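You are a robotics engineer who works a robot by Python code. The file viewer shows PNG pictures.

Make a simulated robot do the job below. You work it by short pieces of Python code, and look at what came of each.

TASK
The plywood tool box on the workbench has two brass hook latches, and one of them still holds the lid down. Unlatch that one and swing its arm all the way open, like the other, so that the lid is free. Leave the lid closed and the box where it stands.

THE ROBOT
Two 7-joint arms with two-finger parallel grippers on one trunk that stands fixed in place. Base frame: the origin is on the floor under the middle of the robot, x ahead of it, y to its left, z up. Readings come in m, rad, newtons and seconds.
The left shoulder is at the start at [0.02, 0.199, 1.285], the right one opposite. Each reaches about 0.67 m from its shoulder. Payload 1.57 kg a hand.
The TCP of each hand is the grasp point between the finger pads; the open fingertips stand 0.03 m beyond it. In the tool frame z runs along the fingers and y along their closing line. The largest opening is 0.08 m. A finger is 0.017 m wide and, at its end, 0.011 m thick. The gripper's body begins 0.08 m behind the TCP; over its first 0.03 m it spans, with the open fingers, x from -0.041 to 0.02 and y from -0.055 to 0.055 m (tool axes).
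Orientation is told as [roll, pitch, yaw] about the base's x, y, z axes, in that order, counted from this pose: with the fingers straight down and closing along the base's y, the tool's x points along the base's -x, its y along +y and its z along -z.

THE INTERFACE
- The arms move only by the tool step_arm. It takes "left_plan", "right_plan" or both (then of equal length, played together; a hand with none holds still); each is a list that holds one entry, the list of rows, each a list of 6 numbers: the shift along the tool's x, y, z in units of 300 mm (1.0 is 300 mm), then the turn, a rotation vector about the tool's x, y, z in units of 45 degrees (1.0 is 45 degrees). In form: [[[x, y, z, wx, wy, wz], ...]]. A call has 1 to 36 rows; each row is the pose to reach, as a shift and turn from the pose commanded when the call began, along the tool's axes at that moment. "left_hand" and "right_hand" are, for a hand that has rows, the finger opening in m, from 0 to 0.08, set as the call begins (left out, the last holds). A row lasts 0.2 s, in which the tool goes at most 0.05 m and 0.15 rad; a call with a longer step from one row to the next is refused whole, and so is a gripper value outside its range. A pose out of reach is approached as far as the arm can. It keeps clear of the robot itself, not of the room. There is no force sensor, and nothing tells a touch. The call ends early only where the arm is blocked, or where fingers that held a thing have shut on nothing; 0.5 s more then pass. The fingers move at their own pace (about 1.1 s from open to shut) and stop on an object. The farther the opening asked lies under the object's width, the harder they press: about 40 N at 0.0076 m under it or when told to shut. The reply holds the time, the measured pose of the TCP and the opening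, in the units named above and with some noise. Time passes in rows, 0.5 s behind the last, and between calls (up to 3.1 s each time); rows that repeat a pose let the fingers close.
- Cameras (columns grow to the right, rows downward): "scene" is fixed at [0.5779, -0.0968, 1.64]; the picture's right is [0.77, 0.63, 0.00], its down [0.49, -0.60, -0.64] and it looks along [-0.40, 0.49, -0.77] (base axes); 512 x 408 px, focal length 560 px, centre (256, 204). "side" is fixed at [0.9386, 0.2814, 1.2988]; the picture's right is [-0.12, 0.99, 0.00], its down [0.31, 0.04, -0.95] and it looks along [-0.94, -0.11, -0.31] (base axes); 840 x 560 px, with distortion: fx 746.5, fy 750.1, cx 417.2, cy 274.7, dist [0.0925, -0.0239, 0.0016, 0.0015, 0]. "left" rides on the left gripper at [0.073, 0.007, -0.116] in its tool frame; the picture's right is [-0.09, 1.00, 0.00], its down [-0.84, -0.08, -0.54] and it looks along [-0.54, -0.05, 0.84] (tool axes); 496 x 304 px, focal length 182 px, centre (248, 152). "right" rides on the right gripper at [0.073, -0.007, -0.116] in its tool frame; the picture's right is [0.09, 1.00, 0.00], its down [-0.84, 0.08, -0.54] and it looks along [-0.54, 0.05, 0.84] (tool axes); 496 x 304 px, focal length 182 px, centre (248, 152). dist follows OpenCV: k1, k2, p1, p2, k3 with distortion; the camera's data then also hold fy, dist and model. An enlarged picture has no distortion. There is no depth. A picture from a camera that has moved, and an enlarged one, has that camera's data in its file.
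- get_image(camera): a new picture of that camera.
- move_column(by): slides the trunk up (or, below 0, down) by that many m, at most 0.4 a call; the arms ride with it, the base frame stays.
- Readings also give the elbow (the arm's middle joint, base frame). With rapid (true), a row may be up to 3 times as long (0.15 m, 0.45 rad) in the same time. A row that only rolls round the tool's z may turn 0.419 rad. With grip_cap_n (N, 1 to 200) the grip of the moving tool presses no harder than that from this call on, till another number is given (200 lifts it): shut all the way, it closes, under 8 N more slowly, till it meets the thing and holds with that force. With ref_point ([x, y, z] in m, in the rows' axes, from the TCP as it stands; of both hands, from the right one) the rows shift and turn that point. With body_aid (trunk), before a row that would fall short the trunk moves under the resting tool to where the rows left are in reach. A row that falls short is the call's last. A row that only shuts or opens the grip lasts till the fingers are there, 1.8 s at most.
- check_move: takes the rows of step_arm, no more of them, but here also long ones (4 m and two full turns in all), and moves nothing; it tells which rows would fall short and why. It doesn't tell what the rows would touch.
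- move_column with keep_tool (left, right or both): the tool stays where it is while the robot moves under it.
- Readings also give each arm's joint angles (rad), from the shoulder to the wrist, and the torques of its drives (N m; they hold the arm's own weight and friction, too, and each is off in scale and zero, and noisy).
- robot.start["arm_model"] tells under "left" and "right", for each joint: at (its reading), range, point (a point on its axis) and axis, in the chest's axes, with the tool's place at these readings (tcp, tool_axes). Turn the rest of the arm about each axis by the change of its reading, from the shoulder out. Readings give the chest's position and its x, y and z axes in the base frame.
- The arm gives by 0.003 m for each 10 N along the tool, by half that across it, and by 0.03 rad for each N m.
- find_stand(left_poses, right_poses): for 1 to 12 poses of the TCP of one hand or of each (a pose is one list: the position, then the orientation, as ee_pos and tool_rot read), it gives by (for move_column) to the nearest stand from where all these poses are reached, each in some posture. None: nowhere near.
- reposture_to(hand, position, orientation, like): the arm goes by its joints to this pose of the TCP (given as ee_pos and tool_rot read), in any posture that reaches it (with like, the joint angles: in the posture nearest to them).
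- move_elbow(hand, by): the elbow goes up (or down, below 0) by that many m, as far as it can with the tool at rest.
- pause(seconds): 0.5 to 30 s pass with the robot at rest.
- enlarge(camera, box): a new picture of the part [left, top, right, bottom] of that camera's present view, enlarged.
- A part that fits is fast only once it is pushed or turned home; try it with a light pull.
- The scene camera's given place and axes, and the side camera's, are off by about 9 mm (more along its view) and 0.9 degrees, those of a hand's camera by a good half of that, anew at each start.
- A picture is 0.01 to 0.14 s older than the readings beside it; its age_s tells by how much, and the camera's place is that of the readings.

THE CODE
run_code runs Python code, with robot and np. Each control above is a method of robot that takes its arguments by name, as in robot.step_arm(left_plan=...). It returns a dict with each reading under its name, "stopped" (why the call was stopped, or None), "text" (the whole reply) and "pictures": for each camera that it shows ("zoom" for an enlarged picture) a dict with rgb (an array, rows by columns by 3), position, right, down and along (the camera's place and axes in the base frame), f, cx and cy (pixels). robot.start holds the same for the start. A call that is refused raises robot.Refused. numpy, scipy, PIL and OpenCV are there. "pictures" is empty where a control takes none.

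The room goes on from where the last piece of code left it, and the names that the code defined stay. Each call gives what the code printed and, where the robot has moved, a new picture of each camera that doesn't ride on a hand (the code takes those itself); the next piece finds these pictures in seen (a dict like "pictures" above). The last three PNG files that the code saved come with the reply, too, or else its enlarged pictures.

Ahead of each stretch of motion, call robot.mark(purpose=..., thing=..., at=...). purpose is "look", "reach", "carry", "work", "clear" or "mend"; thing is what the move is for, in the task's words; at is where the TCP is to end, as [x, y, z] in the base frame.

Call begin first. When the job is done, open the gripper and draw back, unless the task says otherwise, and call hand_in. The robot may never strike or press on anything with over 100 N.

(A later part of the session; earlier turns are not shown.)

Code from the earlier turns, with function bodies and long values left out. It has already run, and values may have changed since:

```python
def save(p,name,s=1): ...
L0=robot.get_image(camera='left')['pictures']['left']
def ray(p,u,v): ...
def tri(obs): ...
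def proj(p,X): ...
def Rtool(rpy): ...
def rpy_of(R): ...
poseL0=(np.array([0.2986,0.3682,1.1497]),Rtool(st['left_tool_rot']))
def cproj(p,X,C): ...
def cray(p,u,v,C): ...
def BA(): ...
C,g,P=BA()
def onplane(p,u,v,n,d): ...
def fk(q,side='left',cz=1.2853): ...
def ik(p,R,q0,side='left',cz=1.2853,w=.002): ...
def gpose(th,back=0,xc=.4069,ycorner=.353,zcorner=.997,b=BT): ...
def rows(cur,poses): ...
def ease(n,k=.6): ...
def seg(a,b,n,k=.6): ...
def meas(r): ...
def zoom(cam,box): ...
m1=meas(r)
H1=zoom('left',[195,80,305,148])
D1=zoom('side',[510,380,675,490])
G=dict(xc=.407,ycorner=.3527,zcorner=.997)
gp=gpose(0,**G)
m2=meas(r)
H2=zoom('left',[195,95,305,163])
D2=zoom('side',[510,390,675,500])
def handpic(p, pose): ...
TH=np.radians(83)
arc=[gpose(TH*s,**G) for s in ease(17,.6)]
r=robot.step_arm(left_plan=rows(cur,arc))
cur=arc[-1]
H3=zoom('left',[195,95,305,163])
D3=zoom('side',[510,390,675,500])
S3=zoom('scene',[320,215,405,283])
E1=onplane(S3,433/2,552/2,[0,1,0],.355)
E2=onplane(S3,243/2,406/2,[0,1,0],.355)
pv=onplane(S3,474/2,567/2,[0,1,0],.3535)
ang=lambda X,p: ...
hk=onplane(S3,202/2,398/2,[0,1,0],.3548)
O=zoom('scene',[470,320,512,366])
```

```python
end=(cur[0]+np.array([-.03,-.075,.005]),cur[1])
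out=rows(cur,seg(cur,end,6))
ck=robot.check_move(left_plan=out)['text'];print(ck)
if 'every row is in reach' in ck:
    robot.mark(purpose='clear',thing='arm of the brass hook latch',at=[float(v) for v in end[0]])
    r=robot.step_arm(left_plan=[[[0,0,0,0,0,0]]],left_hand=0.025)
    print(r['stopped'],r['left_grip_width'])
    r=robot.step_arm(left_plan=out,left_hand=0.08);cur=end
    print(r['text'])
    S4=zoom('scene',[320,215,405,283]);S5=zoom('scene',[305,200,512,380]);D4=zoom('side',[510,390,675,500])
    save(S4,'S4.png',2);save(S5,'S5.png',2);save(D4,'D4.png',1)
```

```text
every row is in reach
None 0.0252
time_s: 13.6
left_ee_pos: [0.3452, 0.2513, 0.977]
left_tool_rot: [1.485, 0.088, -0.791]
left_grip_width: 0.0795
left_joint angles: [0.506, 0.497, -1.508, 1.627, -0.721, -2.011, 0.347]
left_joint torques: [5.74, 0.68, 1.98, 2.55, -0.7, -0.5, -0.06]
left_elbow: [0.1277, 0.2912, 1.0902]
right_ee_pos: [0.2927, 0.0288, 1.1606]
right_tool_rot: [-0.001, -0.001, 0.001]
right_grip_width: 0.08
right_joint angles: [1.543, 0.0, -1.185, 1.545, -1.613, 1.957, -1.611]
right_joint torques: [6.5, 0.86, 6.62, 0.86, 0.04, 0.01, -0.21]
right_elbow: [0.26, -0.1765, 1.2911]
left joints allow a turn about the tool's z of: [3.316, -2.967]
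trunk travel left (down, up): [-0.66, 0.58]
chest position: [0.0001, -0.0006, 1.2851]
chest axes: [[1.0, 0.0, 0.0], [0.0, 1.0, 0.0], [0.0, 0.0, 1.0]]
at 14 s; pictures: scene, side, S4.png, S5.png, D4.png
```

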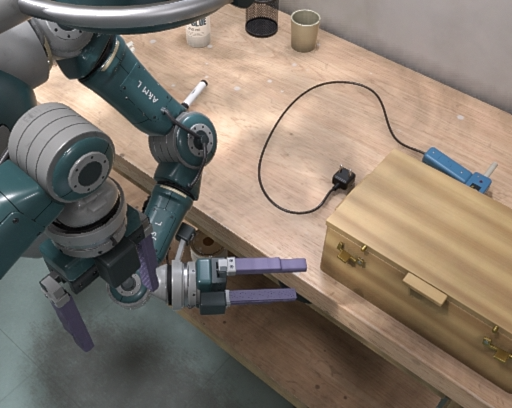

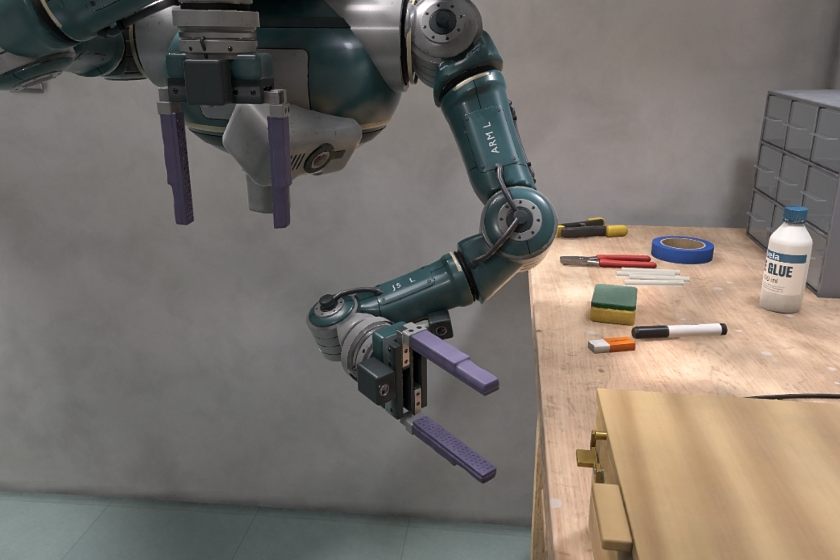

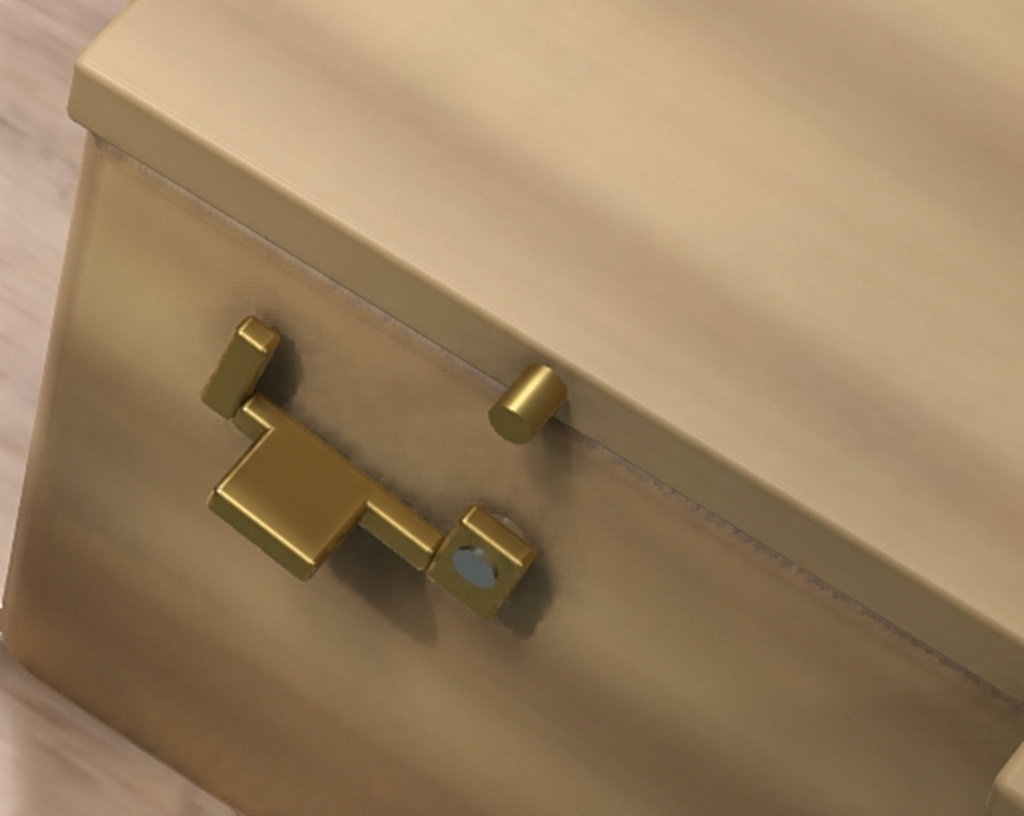

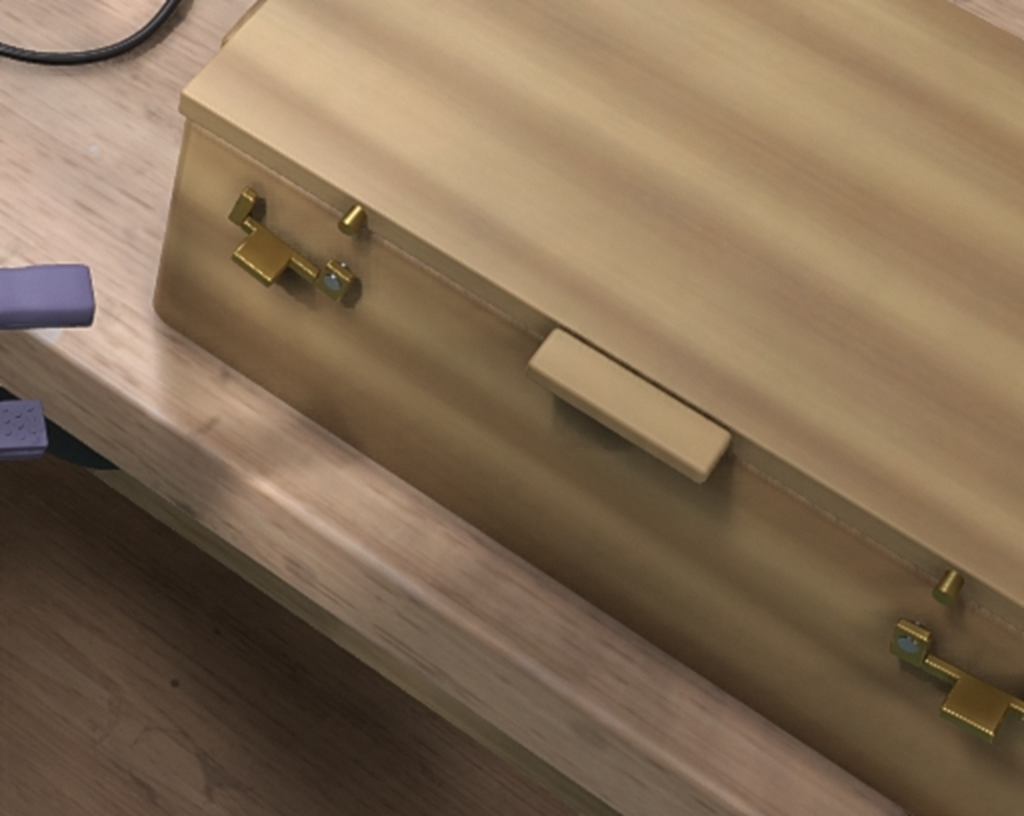

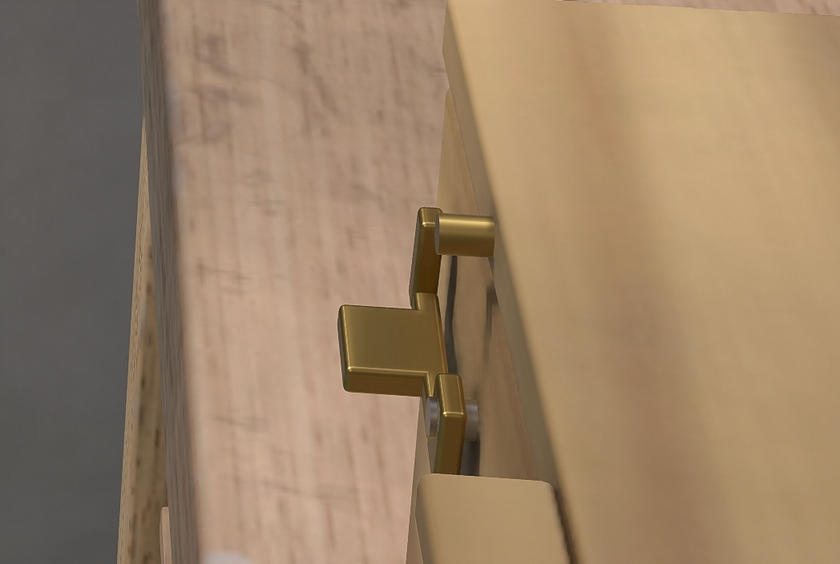

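Request:
hand_in()

```text
Handed in.
```

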